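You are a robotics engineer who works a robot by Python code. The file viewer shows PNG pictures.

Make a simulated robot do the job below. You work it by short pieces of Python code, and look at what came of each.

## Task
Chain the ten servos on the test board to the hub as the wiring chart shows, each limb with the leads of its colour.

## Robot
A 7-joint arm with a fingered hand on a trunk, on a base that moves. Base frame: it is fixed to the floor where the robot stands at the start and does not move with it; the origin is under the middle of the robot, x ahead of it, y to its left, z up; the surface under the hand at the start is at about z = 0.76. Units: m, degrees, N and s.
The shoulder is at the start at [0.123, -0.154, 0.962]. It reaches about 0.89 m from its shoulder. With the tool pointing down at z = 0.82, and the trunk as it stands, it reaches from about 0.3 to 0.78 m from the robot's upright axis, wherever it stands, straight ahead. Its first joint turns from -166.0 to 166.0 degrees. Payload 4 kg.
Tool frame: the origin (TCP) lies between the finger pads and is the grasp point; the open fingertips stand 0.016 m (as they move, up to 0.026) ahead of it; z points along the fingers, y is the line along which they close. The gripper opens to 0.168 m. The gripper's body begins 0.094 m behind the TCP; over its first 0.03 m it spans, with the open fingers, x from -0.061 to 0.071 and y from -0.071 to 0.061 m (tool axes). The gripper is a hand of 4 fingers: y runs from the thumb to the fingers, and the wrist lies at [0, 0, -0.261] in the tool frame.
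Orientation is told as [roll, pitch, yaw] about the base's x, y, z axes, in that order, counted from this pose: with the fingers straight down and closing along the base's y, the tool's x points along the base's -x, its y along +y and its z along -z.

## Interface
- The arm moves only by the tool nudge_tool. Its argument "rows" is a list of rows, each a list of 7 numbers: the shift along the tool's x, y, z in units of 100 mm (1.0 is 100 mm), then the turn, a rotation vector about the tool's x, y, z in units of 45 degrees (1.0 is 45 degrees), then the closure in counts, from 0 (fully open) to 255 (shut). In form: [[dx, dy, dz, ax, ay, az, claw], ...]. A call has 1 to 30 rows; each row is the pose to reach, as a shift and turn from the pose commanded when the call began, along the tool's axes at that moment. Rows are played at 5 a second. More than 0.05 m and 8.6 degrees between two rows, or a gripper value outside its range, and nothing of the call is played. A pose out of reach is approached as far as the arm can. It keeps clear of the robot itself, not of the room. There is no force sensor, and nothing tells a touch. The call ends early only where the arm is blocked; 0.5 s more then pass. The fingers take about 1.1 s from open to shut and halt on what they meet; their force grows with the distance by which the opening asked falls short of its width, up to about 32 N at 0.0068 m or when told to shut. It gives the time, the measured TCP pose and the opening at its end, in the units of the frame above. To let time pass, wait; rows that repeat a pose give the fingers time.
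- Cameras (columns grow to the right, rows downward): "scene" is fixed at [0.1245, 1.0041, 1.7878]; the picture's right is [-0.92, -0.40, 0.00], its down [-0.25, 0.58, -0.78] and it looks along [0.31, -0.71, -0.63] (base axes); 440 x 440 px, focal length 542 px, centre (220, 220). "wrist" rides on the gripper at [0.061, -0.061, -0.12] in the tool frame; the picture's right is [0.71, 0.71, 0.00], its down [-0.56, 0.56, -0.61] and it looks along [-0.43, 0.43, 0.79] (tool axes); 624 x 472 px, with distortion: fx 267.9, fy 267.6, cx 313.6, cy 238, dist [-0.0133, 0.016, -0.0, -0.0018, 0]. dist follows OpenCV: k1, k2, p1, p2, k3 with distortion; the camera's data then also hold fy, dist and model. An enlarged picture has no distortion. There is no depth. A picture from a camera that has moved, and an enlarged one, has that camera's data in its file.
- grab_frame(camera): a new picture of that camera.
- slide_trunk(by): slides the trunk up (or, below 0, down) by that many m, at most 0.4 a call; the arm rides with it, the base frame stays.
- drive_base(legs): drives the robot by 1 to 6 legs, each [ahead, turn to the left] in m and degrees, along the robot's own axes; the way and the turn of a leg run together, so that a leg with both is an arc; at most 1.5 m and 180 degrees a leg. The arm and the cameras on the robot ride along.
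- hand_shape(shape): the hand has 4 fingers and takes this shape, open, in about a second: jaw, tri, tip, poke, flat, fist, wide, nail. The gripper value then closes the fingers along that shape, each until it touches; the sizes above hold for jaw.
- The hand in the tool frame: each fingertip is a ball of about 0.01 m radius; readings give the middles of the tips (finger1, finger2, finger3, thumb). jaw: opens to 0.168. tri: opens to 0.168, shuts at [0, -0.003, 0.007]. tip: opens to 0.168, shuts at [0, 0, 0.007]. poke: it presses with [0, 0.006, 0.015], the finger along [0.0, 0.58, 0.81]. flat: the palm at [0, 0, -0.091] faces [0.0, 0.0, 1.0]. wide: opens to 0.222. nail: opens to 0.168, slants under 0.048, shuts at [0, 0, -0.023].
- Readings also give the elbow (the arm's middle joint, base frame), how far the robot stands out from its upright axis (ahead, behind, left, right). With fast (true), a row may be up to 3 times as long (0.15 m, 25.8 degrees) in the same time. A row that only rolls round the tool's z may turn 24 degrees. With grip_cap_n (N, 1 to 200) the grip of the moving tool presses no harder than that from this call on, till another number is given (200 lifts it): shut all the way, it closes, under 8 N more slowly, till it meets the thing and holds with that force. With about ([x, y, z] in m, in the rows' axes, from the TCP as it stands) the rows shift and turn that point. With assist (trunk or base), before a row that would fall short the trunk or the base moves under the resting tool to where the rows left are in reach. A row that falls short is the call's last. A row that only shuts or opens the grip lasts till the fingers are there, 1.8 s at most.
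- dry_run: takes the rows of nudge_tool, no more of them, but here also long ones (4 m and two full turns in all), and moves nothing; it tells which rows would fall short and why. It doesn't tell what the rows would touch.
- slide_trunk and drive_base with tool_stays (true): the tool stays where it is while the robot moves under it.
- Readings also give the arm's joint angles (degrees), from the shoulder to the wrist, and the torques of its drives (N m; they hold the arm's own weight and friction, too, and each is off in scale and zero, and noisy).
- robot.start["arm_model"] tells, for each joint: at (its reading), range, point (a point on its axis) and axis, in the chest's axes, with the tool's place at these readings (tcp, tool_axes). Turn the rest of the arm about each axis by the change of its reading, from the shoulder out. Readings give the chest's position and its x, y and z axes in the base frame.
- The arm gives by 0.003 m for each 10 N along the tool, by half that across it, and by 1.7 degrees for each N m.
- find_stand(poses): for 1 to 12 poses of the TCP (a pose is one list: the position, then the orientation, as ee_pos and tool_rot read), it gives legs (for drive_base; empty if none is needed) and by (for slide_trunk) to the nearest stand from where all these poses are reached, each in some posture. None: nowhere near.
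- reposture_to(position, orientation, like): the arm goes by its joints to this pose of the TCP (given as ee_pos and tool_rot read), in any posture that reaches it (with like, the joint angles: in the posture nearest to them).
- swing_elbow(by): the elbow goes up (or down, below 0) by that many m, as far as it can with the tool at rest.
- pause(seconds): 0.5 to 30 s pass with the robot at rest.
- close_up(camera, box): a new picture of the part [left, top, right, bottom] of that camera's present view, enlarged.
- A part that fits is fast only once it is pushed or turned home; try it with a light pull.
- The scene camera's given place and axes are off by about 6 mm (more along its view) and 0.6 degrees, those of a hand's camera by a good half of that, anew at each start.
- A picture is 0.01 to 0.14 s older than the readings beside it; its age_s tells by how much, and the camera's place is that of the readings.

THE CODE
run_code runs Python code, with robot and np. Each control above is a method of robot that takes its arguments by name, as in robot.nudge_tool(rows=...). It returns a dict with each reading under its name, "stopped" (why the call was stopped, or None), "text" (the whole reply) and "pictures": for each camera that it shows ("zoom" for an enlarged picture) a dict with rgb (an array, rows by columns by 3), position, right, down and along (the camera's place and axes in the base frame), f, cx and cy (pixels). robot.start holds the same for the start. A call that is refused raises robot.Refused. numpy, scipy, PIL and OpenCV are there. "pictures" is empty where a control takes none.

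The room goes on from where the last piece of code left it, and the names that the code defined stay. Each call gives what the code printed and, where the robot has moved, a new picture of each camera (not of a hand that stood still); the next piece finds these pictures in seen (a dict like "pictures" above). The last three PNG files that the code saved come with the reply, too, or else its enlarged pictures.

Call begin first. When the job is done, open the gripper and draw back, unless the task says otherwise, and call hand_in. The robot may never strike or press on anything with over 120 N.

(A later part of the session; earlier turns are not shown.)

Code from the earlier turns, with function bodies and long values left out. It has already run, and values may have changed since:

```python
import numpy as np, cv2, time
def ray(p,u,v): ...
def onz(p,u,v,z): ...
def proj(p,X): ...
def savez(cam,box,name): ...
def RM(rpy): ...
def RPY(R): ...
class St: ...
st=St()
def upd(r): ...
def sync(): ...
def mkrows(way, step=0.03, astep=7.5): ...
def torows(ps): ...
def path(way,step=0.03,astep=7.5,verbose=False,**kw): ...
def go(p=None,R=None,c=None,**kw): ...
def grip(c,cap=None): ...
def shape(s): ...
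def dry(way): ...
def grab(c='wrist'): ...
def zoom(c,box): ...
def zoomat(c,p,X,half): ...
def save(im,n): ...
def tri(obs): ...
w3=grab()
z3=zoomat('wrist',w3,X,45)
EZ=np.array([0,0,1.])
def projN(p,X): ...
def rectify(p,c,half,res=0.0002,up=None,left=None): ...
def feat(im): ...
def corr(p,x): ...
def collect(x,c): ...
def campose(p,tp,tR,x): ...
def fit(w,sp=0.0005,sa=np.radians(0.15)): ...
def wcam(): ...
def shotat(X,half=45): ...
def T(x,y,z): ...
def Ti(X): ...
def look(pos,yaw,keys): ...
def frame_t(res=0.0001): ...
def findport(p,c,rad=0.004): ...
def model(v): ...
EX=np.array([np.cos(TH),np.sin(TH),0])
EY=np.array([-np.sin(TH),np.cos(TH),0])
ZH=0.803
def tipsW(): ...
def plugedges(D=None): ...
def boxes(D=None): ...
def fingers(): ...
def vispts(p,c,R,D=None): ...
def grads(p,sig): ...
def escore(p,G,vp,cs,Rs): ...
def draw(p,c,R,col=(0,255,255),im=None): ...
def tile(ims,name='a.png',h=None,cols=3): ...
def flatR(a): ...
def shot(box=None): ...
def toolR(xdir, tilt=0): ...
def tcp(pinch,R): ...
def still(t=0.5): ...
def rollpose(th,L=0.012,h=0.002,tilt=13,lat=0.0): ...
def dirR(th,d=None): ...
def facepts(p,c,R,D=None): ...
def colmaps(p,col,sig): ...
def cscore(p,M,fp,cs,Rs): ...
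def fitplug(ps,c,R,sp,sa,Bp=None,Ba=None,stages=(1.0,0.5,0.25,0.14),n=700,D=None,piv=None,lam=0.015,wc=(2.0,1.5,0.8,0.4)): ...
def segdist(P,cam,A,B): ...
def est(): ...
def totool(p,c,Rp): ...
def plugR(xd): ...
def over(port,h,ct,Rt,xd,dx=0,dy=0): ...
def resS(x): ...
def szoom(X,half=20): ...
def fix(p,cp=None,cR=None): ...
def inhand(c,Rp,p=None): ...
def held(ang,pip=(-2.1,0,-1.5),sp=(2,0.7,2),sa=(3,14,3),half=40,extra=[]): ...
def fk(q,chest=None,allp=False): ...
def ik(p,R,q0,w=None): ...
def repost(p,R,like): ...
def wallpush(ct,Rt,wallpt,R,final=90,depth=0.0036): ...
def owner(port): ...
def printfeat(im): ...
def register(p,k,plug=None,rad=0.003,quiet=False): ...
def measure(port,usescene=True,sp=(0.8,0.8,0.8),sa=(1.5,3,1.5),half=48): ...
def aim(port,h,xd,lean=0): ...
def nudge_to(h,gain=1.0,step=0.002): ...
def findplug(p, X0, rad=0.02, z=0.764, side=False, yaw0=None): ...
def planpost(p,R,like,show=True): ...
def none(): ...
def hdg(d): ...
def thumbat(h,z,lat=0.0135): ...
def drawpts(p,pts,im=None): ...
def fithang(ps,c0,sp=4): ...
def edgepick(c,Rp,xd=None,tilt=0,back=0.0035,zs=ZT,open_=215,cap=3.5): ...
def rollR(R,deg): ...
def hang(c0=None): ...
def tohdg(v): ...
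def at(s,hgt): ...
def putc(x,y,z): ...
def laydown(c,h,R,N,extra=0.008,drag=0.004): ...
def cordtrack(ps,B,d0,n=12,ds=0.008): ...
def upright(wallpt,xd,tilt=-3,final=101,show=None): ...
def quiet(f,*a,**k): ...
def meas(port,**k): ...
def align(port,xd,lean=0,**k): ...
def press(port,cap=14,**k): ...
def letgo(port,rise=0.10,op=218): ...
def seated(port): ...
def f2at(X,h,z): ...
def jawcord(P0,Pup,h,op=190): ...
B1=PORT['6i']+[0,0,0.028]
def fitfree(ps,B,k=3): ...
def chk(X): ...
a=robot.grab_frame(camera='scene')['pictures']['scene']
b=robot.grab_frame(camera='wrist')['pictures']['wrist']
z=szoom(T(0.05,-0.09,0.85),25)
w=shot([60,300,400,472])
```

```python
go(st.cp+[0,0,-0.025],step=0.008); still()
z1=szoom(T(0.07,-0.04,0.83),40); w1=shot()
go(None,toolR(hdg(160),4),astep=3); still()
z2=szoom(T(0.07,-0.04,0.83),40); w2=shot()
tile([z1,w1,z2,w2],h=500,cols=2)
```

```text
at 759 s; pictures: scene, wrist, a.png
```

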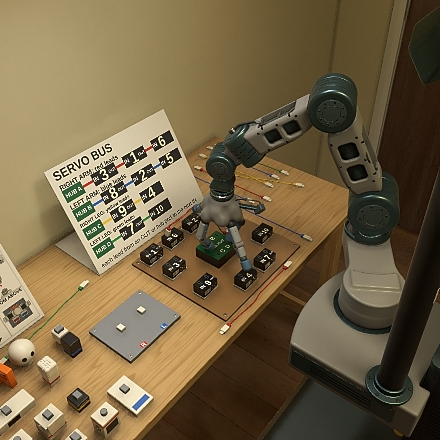

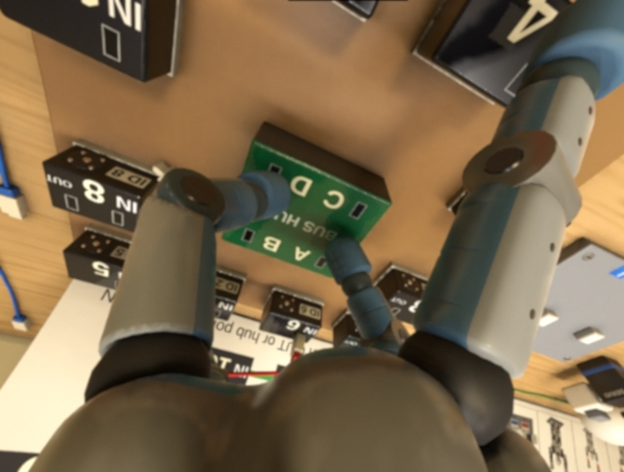

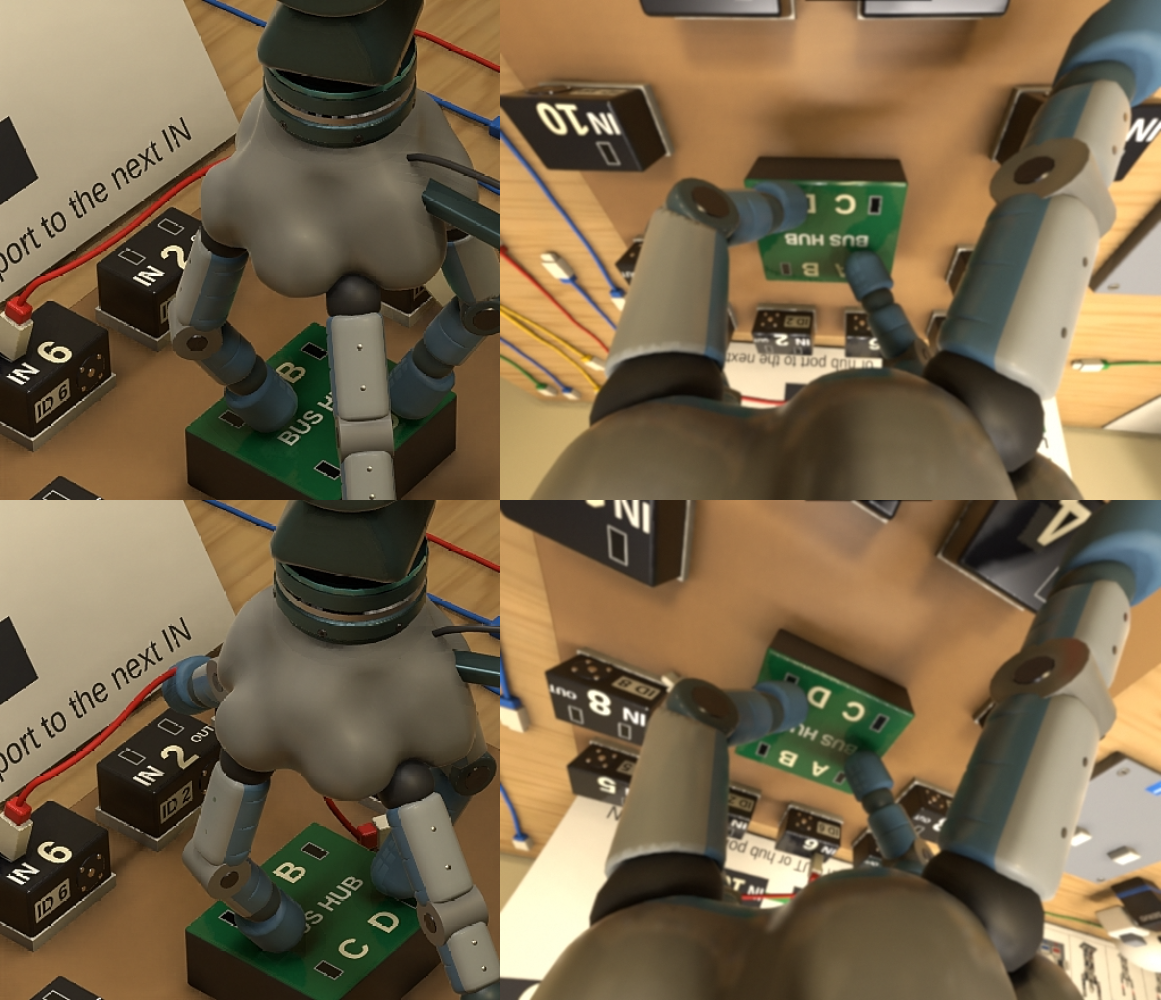

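```python
go(st.cp-0.015*EX+0.005*EY+[0,0,0.02],step=0.008); still()
z1=szoom(T(0.07,-0.04,0.83),40)
go(st.cp-0.03*EX+[0,0,0.03],step=0.008); still()
z2=szoom(T(0.07,-0.04,0.83),40); w2=shot()
tile([z1,z2,w2],h=600,cols=3)
```

```text
at 765 s; pictures: scene, wrist, a.png
```

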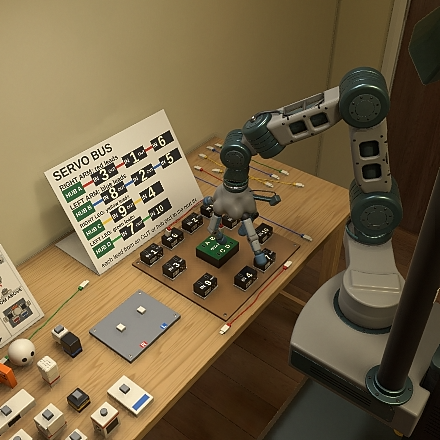

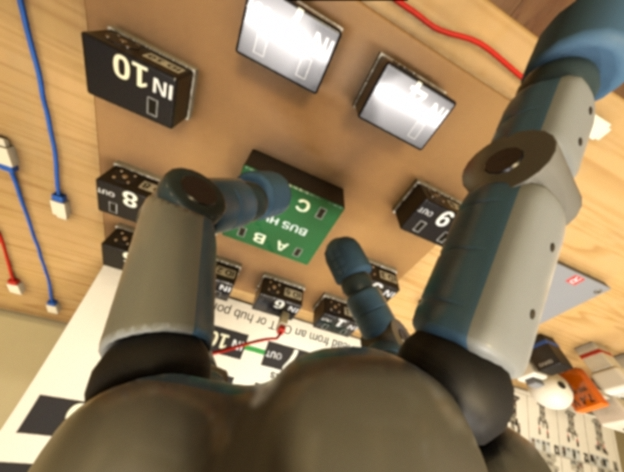

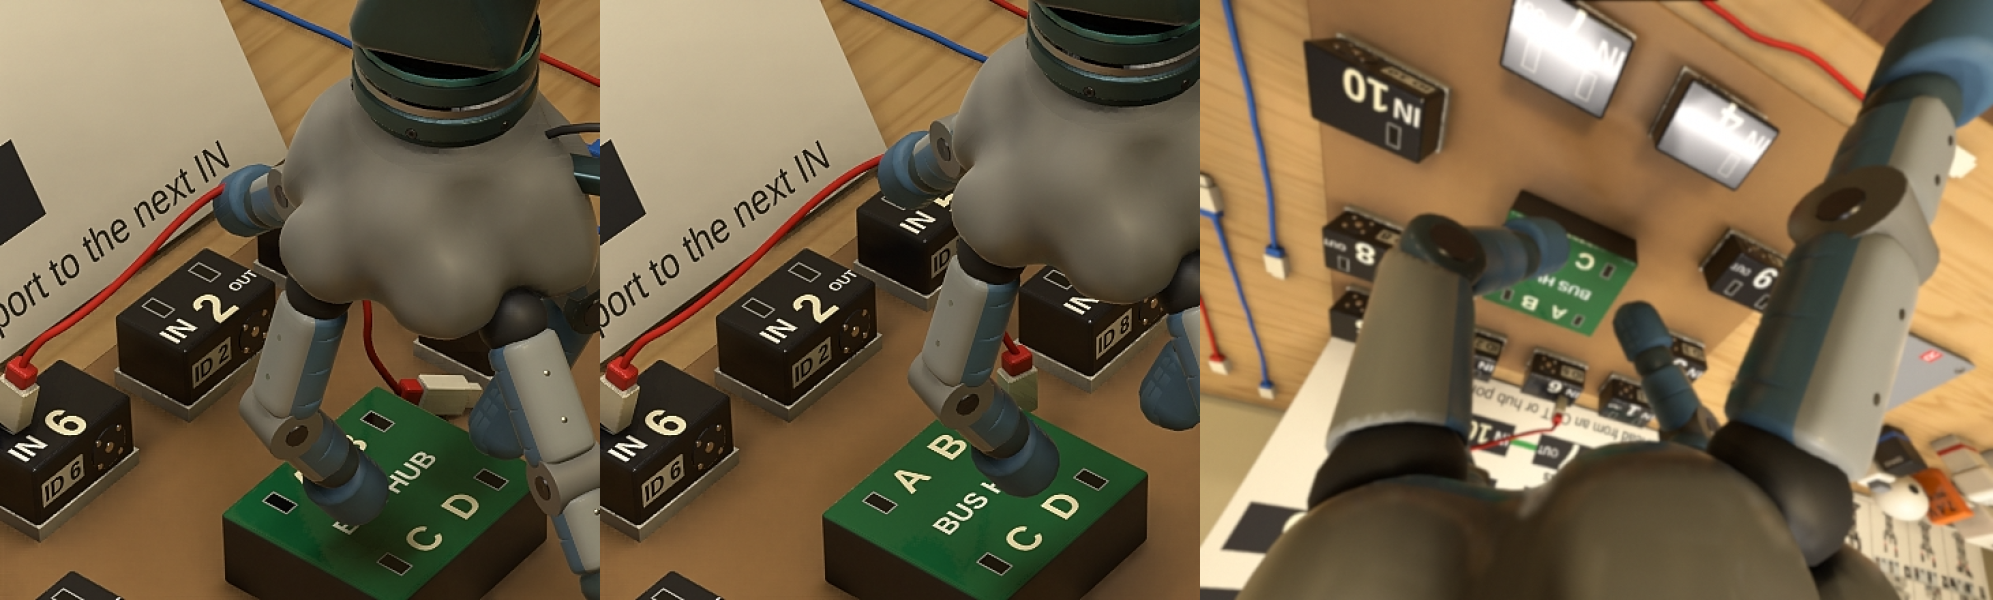

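```python
w=shot([170,280,340,408]); z=szoom(T(0.09,-0.02,0.85),32)
pts,s=cordtrack([w,z],B1,-EY+0.5*EZ,n=16)
print(np.round([Ti(p) for p in pts],3),s)
print([ (np.round(Ti(A),3),np.round(Ti(B),3)) for A,B,r in fingers()[4:6]])
z2=szoom(T(0.07,-0.04,0.88),14)
tile([drawpts(w,pts),drawpts(z,pts),z2],h=600)
```

```text
[[ 0.132  0.055  0.831]
 [ 0.126  0.05   0.83 ]
 [ 0.121  0.048  0.836]
 [ 0.119  0.046  0.843]
 [ 0.115  0.041  0.847]
 [ 0.111  0.035  0.851]
 [ 0.108  0.029  0.855]
 [ 0.104  0.024  0.86 ]
 [ 0.1    0.018  0.864]
 [ 0.097  0.012  0.869]
 [ 0.094  0.007  0.874]
 [ 0.091  0.001  0.879]
 [ 0.088 -0.005  0.883]
 [ 0.085 -0.011  0.887]
 [ 0.08  -0.014  0.893]
 [ 0.076 -0.017  0.899]
 [ 0.071 -0.02   0.904]] 1.9098943566626265
[(array([ 0.056, -0.034,  0.896]), array([ 0.037, -0.027,  0.956])), (array([ 0.037, -0.027,  0.956]), array([-0.021, -0.006,  0.972]))]
at 765 s; pictures: a.png
```

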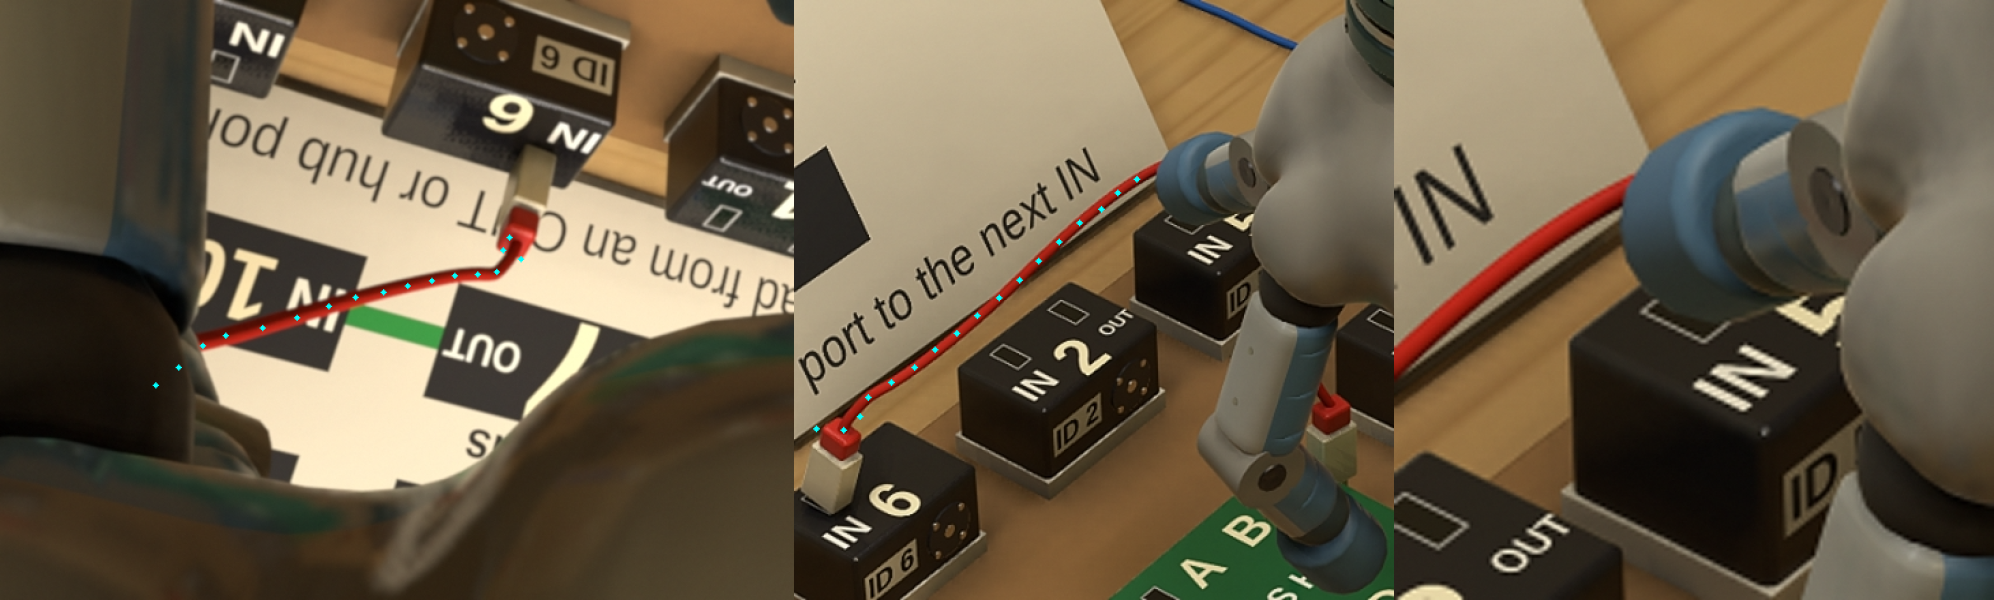

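```python
go(st.cp+[0,0,-0.028],step=0.008); still()
shape('jaw'); z1=szoom(T(0.07,-0.04,0.83),40)
path([(None,None,60),(None,None,120),(None,None,170),(None,None,200)]); still()
z2=szoom(T(0.07,-0.04,0.83),40); w2=shot()
tile([z1,z2,w2],h=600,cols=3)
```

```text
at 773 s; pictures: scene, wrist, a.png
```

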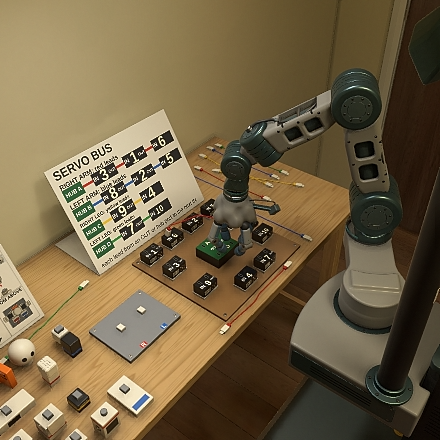

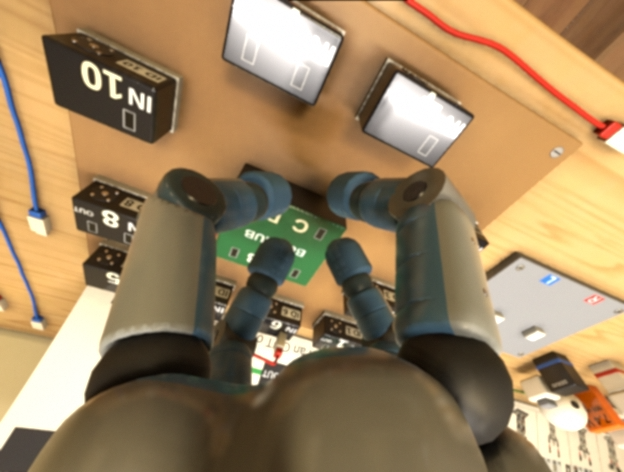

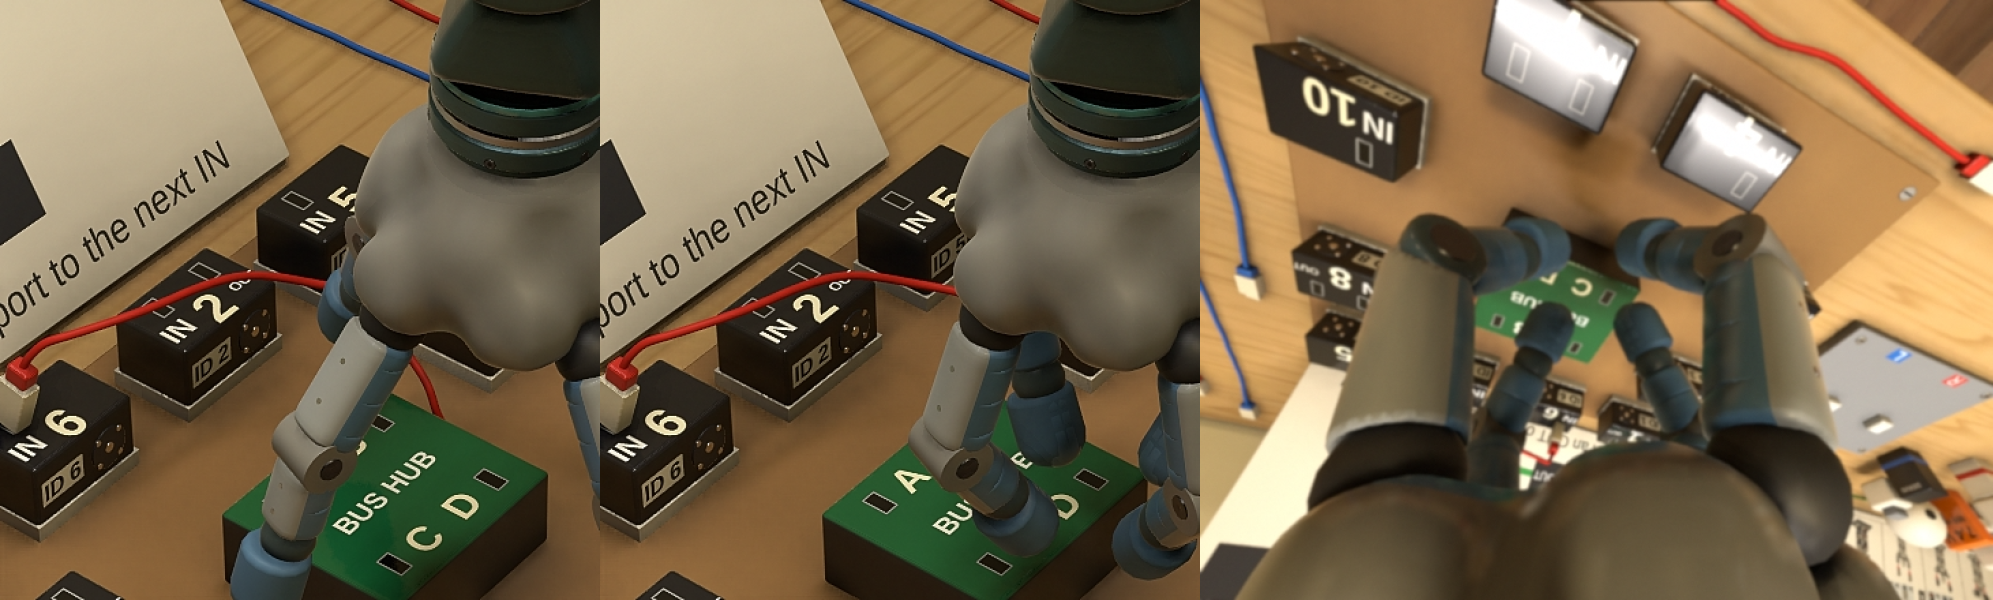

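```python
go(st.cp+[0,0,0.04],step=0.01); still(); z1=szoom(T(0.07,-0.04,0.81),40)
go(T(-0.03,-0.03,0.95),toolR(hdg(180))); still()
w1=shot()
for s in ['tri','nail']:
    shape(s); print(s,'open',np.round(st.tips*1000).tolist())
    for c in (200,230,255):
        grip(c,cap=5); still(0.4); print(c,st.w,np.round(st.tips*1000).tolist())
    if s=='tri': w2=shot()
    else: w3=shot(); z3=szoom(st.p,30)
shape('tip'); grip(200)
tile([z1,w1,w2,w3,z3],h=500,cols=3)
```

```text
tri open [[85.0, -0.0, 9.0], [0.0, 85.0, 9.0], [-85.0, 0.0, 8.0], [0.0, -91.0, 8.0]]
Traceback (most recent call last):
  File "code116", line 7, in <module>
    grip(c,cap=5); still(0.4); print(c,st.w,np.round(st.tips*1000).tolist())
                   ~~~~~^^^^^
  File "code24", line 12, in still
    def still(t=0.5): upd(robot.pause(seconds=t))
                          ~~~~~~~~~~~^^^^^^^^^^^
Refused: 0.4 is not a number from 0.5 to 30
at 780 s; pictures: scene, wrist, 999_zoom.png
```

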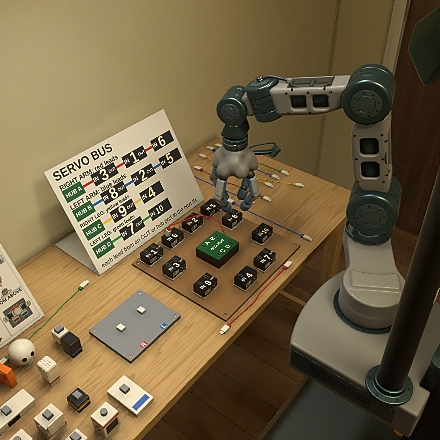

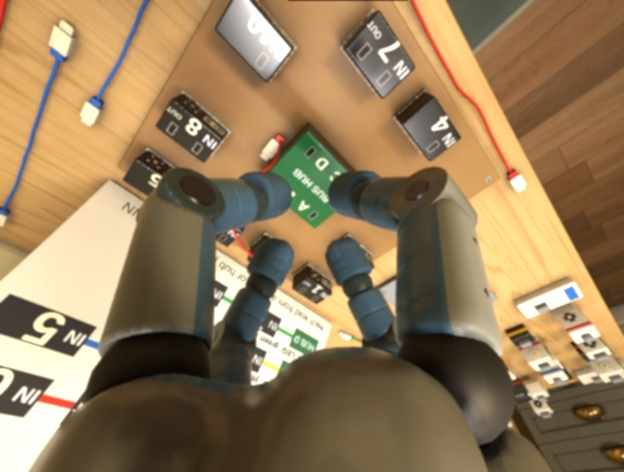

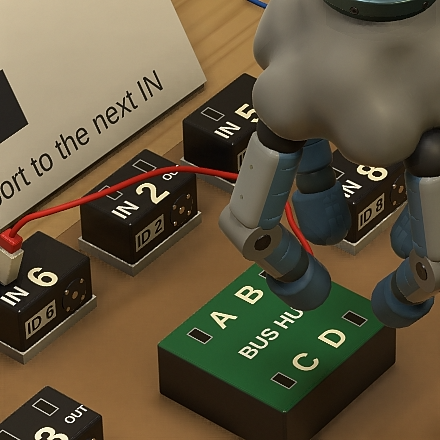

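```python
shape('nail'); print('open',np.round(st.tips*1000).tolist())
for c in (170,200,215,230,255):
    grip(c,cap=5); still(0.5); print(c,st.w,np.round(st.tips*1000).tolist())
    if c==215: z4=szoom(st.p,25); w4=shot([170,100,450,312])
w3=shot([170,100,450,312]); z3=szoom(st.p,25)
shape('jaw'); grip(0)
w1=shotat(T(0.02,-0.055,0.78),60); z1=szoom(T(0.07,-0.03,0.81),35)
tile([w4,z4,w3,z3,w1,z1],h=500,cols=2)
```

```text
open [[120.0, -0.0, -10.0], [-0.0, 86.0, 9.0], [-120.0, 0.0, -9.0], [-1.0, -89.0, 8.0]]
170 0.0559 [[124.0, 1.0, -12.0], [0.0, 38.0, -13.0], [-124.0, 0.0, -13.0], [-1.0, -37.0, -13.0]]
200 0.0367 [[124.0, 1.0, -12.0], [-0.0, 27.0, -23.0], [-124.0, -0.0, -12.0], [-0.0, -28.0, -25.0]]
215 0.0264 [[124.0, -1.0, -13.0], [-0.0, 23.0, -23.0], [-125.0, 0.0, -12.0], [0.0, -22.0, -24.0]]
230 0.0163 [[123.0, -1.0, -12.0], [-1.0, 17.0, -23.0], [-123.0, 0.0, -12.0], [0.0, -17.0, -25.0]]
255 0.0 [[112.0, -0.0, -3.0], [1.0, 7.0, -23.0], [-111.0, 0.0, -3.0], [-0.0, -6.0, -23.0]]
at 791 s; pictures: scene, wrist, a.png
```

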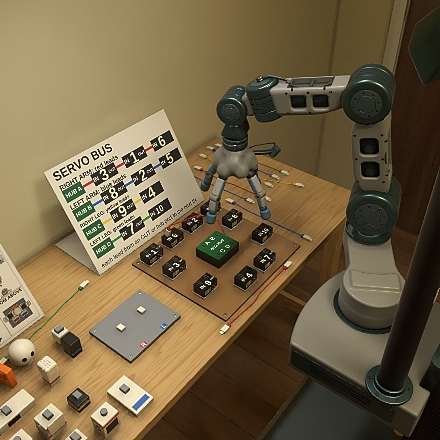

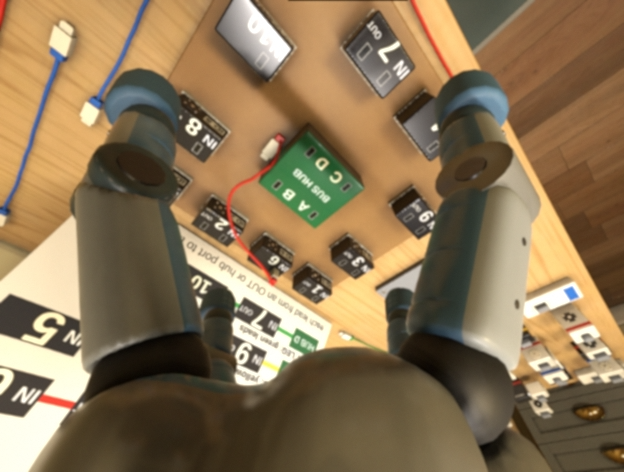

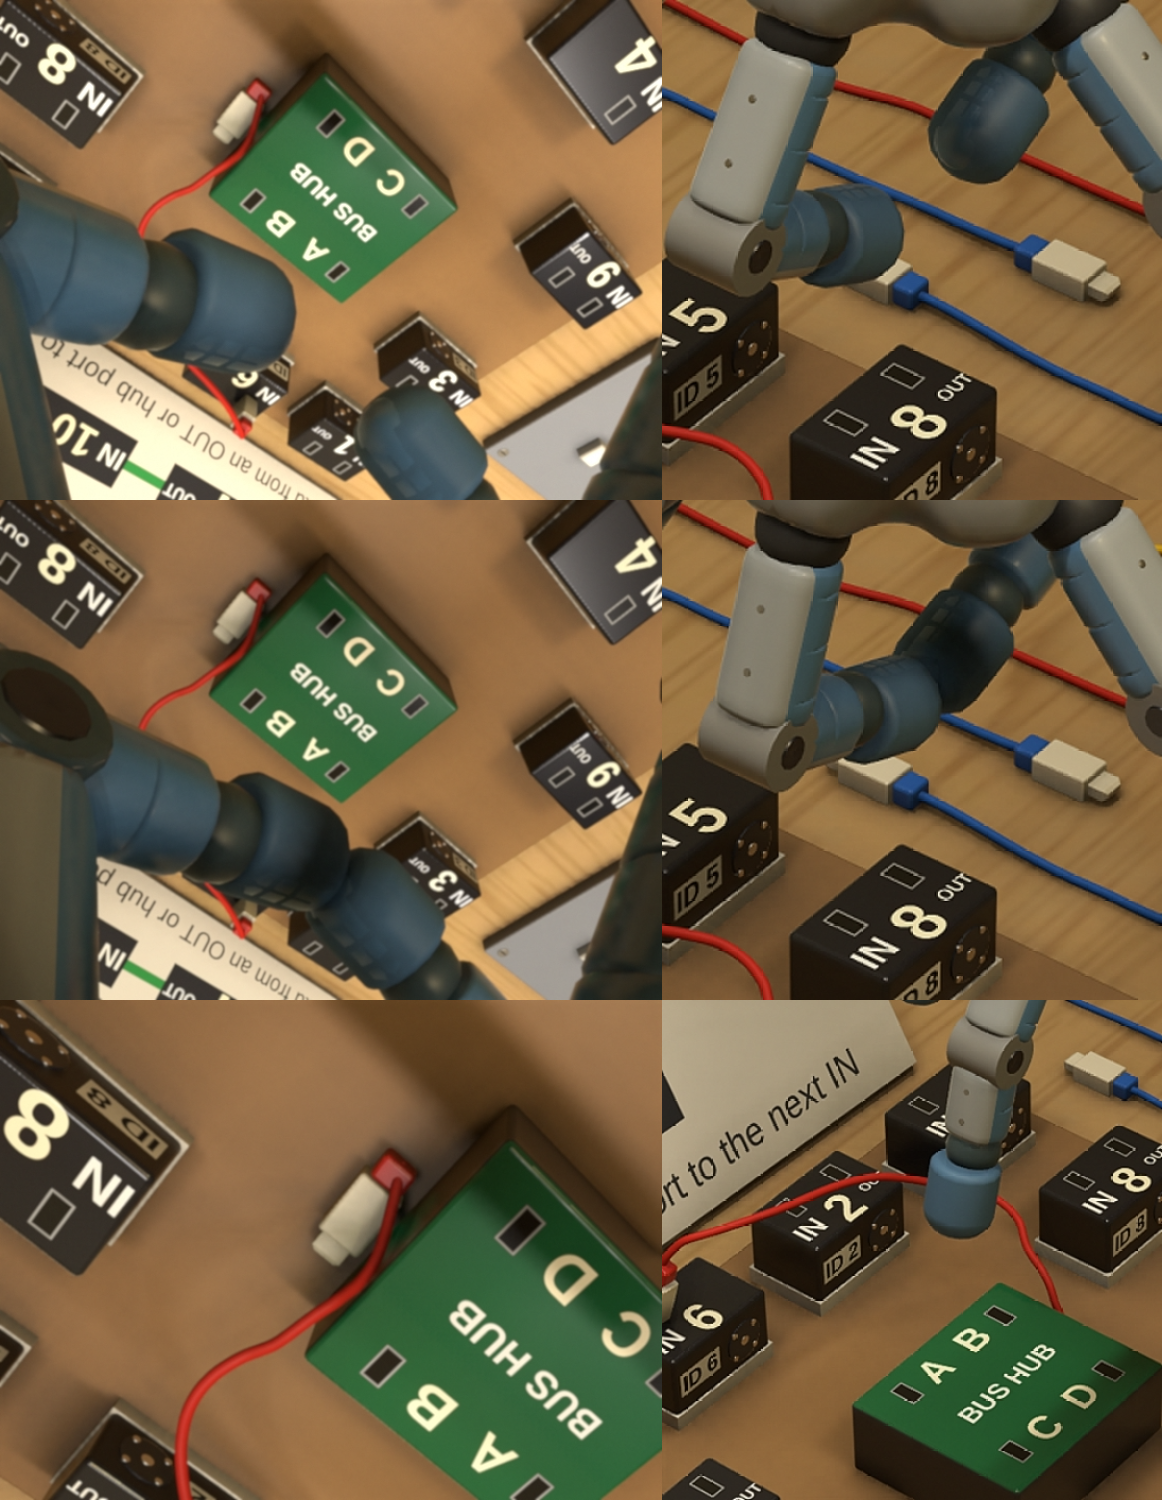

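```python
w1=shotat(T(0.0,-0.06,0.78),35)
go(T(0.03,-0.09,0.90),toolR(hdg(180))); still()
w2=shotat(T(0.0,-0.06,0.78),45); wf=shot()
tile([w1,w2,wf],h=500,cols=3)
print(w1['rgb'].shape)
```

```text
(471, 624, 3)
at 793 s; pictures: scene, wrist, a.png
```

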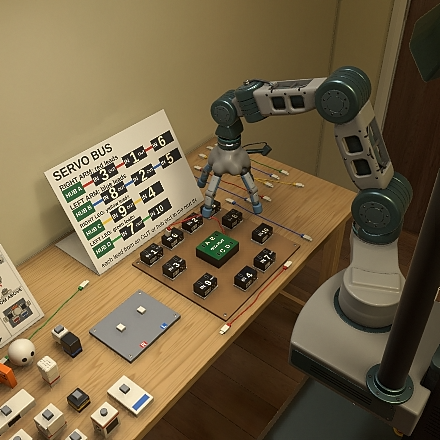

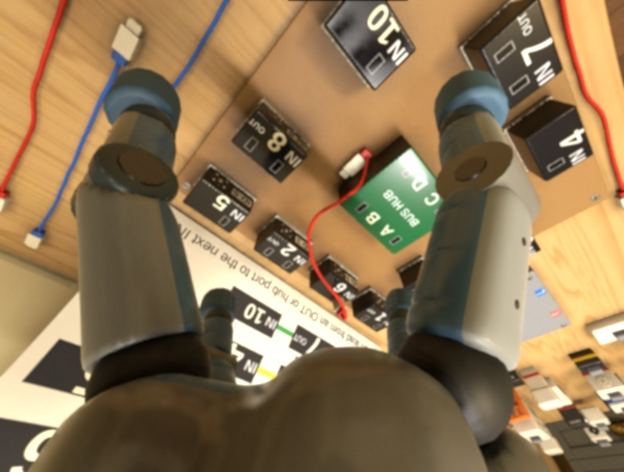

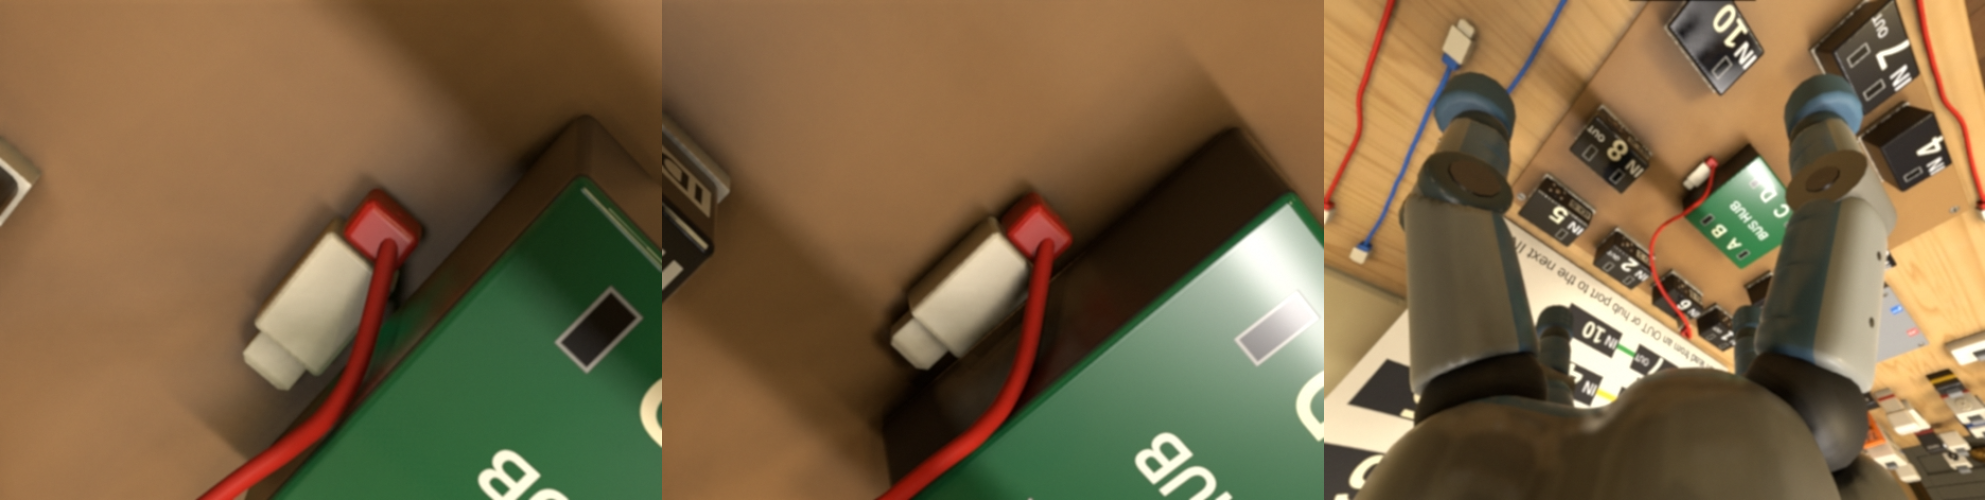

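```python
c,Rp=findplug(w2,T(0.0,-0.06,0.774),0.02,0.774)
Bq=c-0.014*Rp[:,0]
wa=shotat(T(0.03,-0.05,0.80),70)
go(T(0.03,-0.03,0.90),toolR(hdg(150))); still(); wb=shotat(T(0.03,-0.05,0.80),70); z=szoom(T(0.07,-0.03,0.81),35)
go(T(0.03,-0.09,0.90),toolR(hdg(130))); still(); wc=shotat(T(0.03,-0.05,0.80),70)
pts,s=cordtrack([wa,wb,wc],Bq,EZ+0.6*EX,n=14,ds=0.006)
print(np.round([Ti(p) for p in pts],4),s)
tile([drawpts(p,pts,draw(p,c,Rp)) for p in (wa,wb,wc)],h=500)
```

```text
plug at [ 0.0075 -0.0552  0.774 ] heading in table frame 2.2 fit 0.63 1.76 0.71
[[-0.0065 -0.0557  0.7738]
 [-0.0048 -0.0534  0.7791]
 [-0.0022 -0.0523  0.7844]
 [ 0.0005 -0.0507  0.7895]
 [ 0.0036 -0.0495  0.7945]
 [ 0.0068 -0.0485  0.7995]
 [ 0.011  -0.0484  0.8038]
 [ 0.0155 -0.0495  0.8075]
 [ 0.0201 -0.0514  0.811 ]
 [ 0.0248 -0.053   0.8144]
 [ 0.0297 -0.0544  0.8175]
 [ 0.0347 -0.0567  0.8199]
 [ 0.0394 -0.0595  0.8223]
 [ 0.0446 -0.0615  0.8245]
 [ 0.05   -0.0626  0.827 ]] 3.7310543491744825
at 796 s; pictures: scene, wrist, a.png
```

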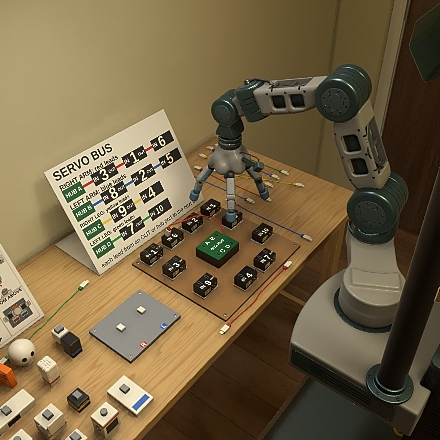

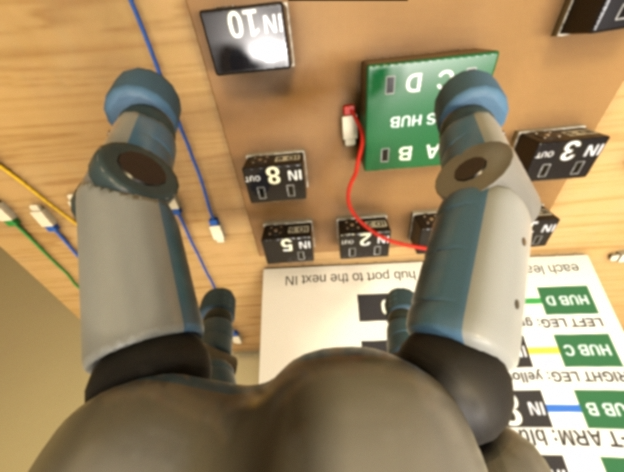

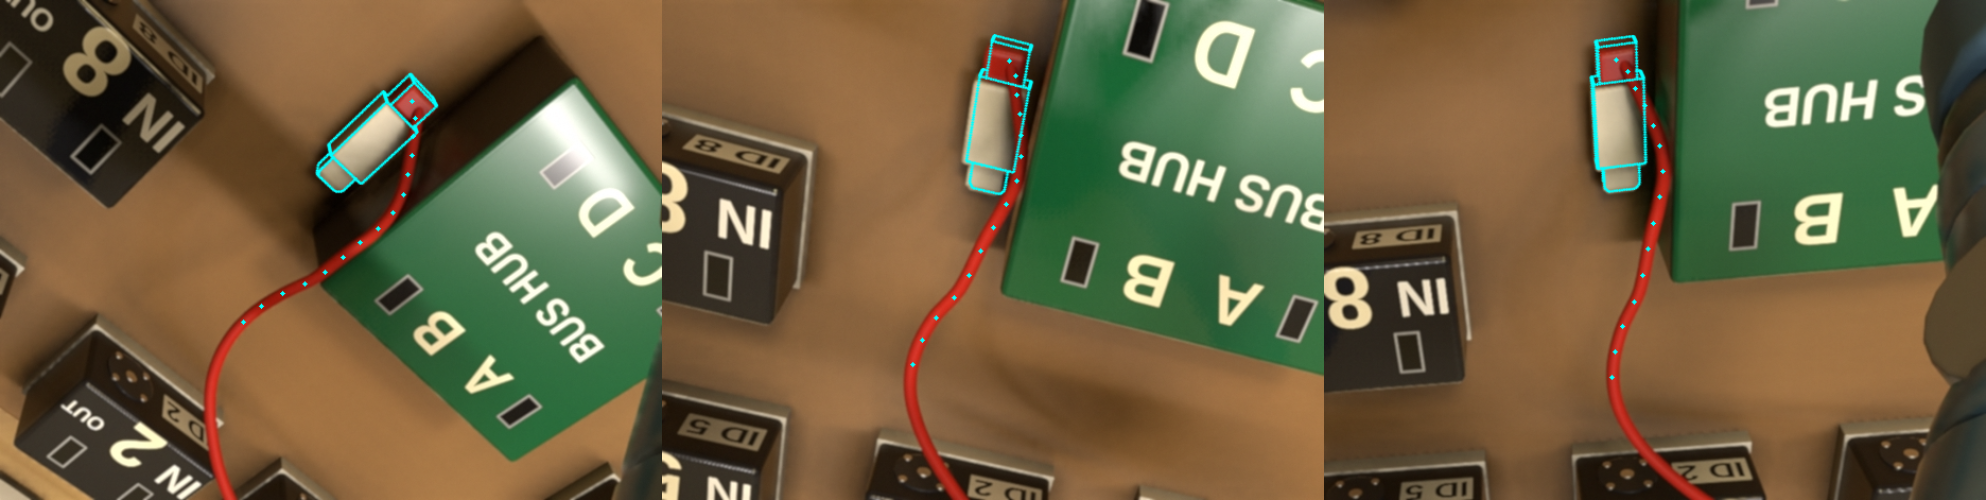

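```python
P0=T(0.026,-0.0533,0.8155); R=toolR(hdg(115))
path([(tcp(P0+[0,0,0.07],R),R,190),(tcp(P0+[0,0,0.02],R),R,210,0.012),(tcp(P0,R),R,215,0.005),(None,None,215)]); still()
i1=shotat(P0,60); grip(255,cap=3); still(0.8); i2=shotat(P0,60); print(st.w,np.round(st.tips*1000,1).tolist())
path([(st.cp+[0,0,0.03]-0.008*EY,None,255,0.006),(st.cp+[0,0,0.075]+0.01*EX,None,255,0.008)]); still(1)
i3=shot([170,60,460,280]); z=szoom(T(0.06,-0.02,0.85),40); print(st.w)
tile([i1,i2,i3,z],h=500,cols=2)
```

```text
0.0 [[11.0, -0.2, 9.1], [-0.6, 12.1, 8.9], [-10.4, 0.0, 10.6], [0.3, -8.6, 10.3]]
0.0
at 806 s; pictures: scene, wrist, a.png
```

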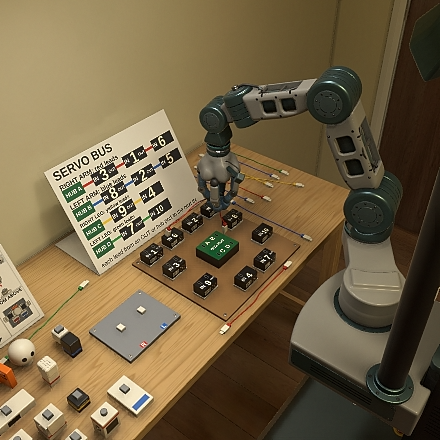

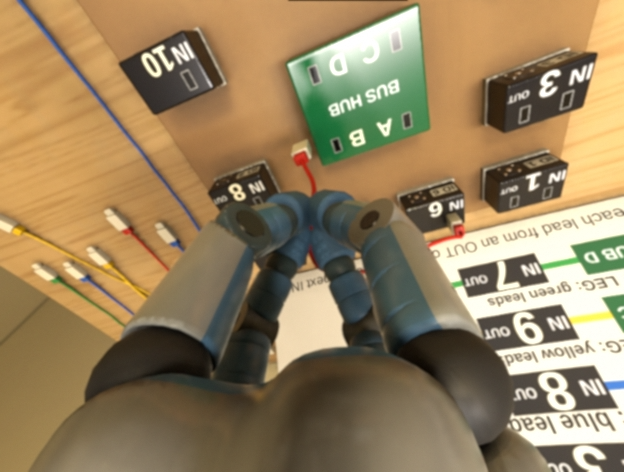

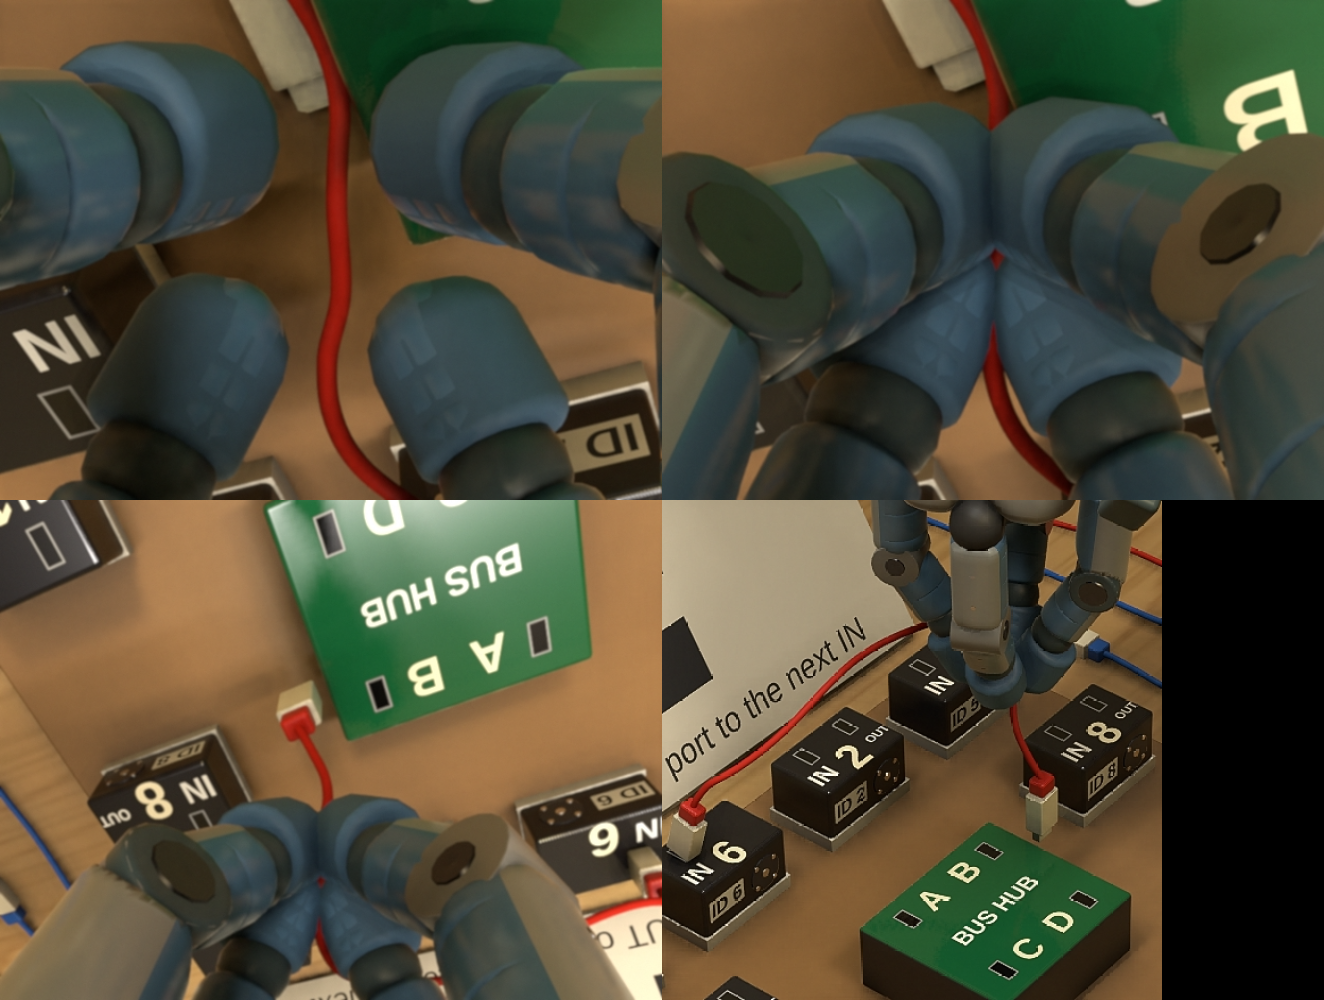

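```python
go(st.cp+[0,0,0.012],step=0.006); go(T(0.04,0.0,st.cp[2]),step=0.008); still(1.5)
ims=[]
for h in (115,150,115,80):
    go(None,toolR(hdg(h)),astep=4); still(1.5)
    c,Rp,hh,im=hang(); ims+=im
tile(ims,h=400,cols=4)
```

```text
hanging at [ 0.0138 -0.0014  0.83  ] face normal 2.2 down 90 fit 2.52
hanging at [ 0.018  -0.0175  0.8298] face normal 0.2 down 89 fit 2.34
hanging at [ 0.0162 -0.0023  0.8281] face normal 1.5 down 90 fit 2.52
hanging at [0.0251 0.0097 0.8263] face normal 178.4 down 89 fit 2.44
at 824 s; pictures: scene, wrist, a.png
```

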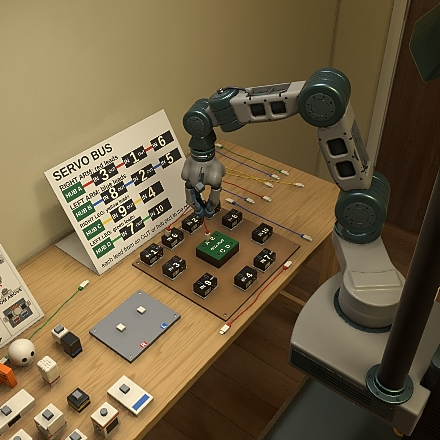

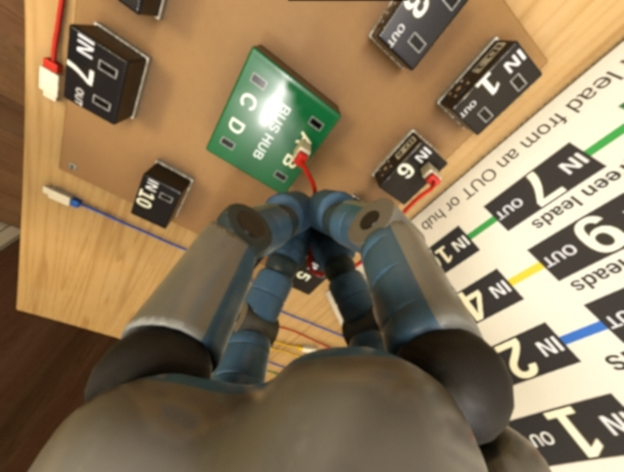

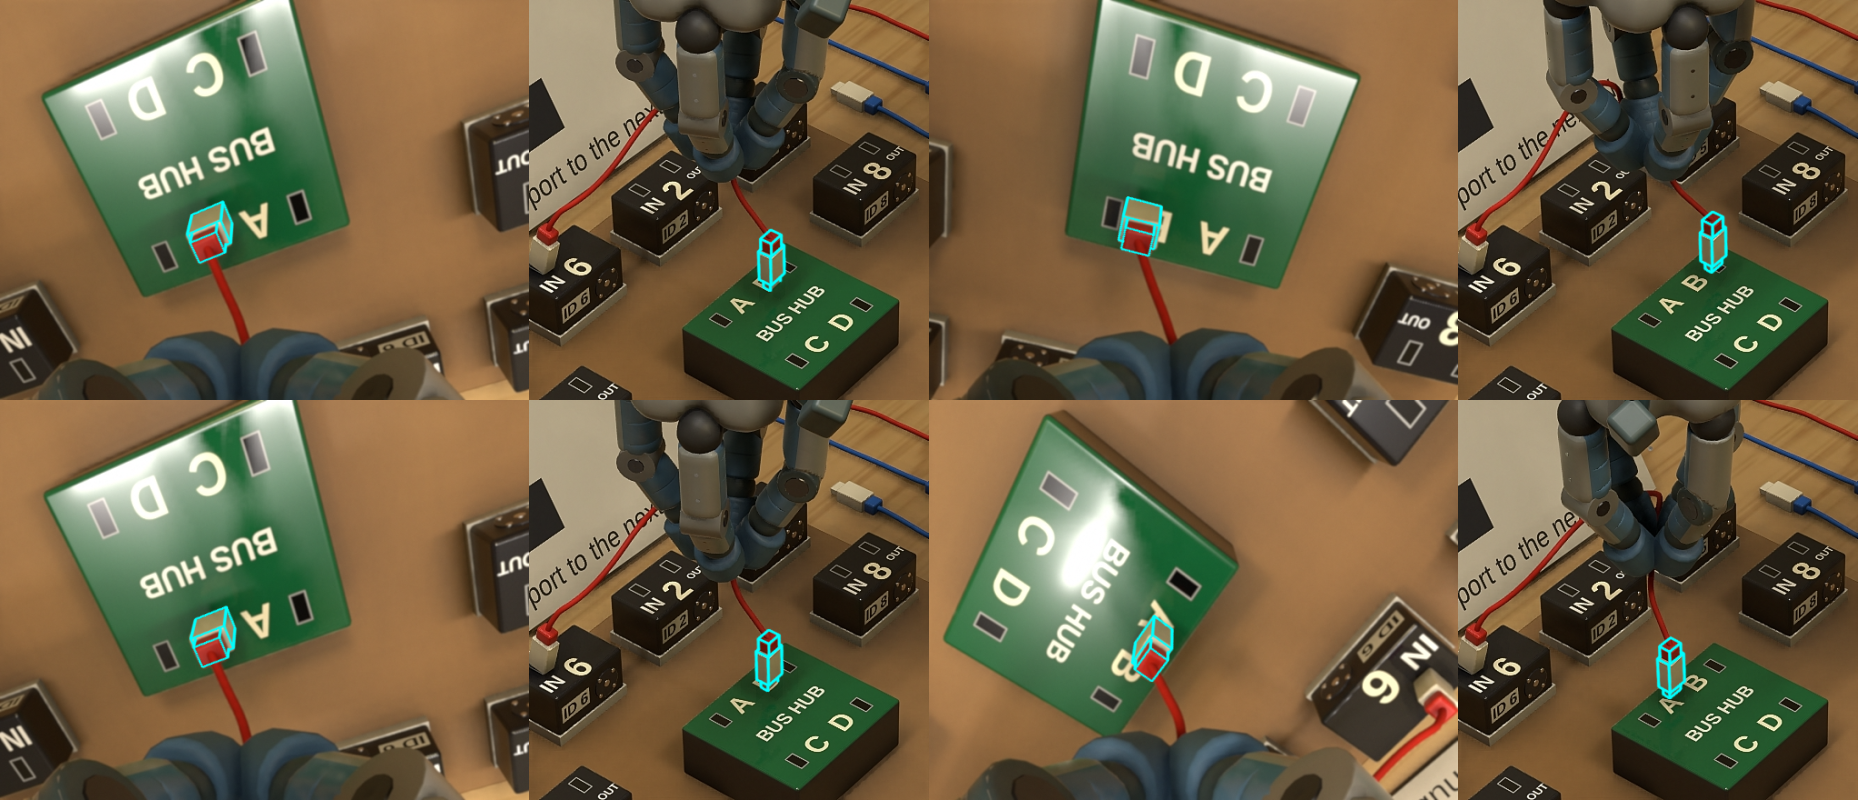

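```python
def yawwalk(c,h_now,h_to,N,lean=50,sink=0.001):
    # c: hanging plug centre; N: nose point on a top; lean direction goes from h_now to h_to
    off=st.cp-(c+0.014*EZ); L=0.031
    def J(th,h): t=np.radians(th); return N+L*np.sin(t)*hdg(h)+(L*np.cos(t)+0.0023*np.sin(t)-sink)*EZ+off
    way=[(J(0,0)+[0,0,0.005],None,255,0.006),(None,None,255),(None,None,255),(J(0,0)+[0,0,0.001],None,255,0.002)]
    way+=[(J(t,h_now),None,255) for t in np.linspace(5,lean,9)]
    way+=[(J(lean,h),None,255) for h in np.linspace(h_now,h_to,max(2,int(abs(h_to-h_now)/6)))]+[(None,None,255)]*3
    path(way); z=szoom(N+[0,0,0.015],20)
    way=[(J(t,h_to)+[0,0,0.001],None,255) for t in np.linspace(lean,0,9)]+[(J(0,0)+[0,0,0.008],None,255,0.002)]
    path(way); still(1.0); return z
z=yawwalk(c,0,90,T(0,0,ZH))
c,Rp,hh,im=hang(); tile([z]+im,h=450)
```

```text
hanging at [0.0044 0.     0.8262] face normal 162.0 down 89 fit 2.49
at 836 s; pictures: scene, wrist, a.png
```

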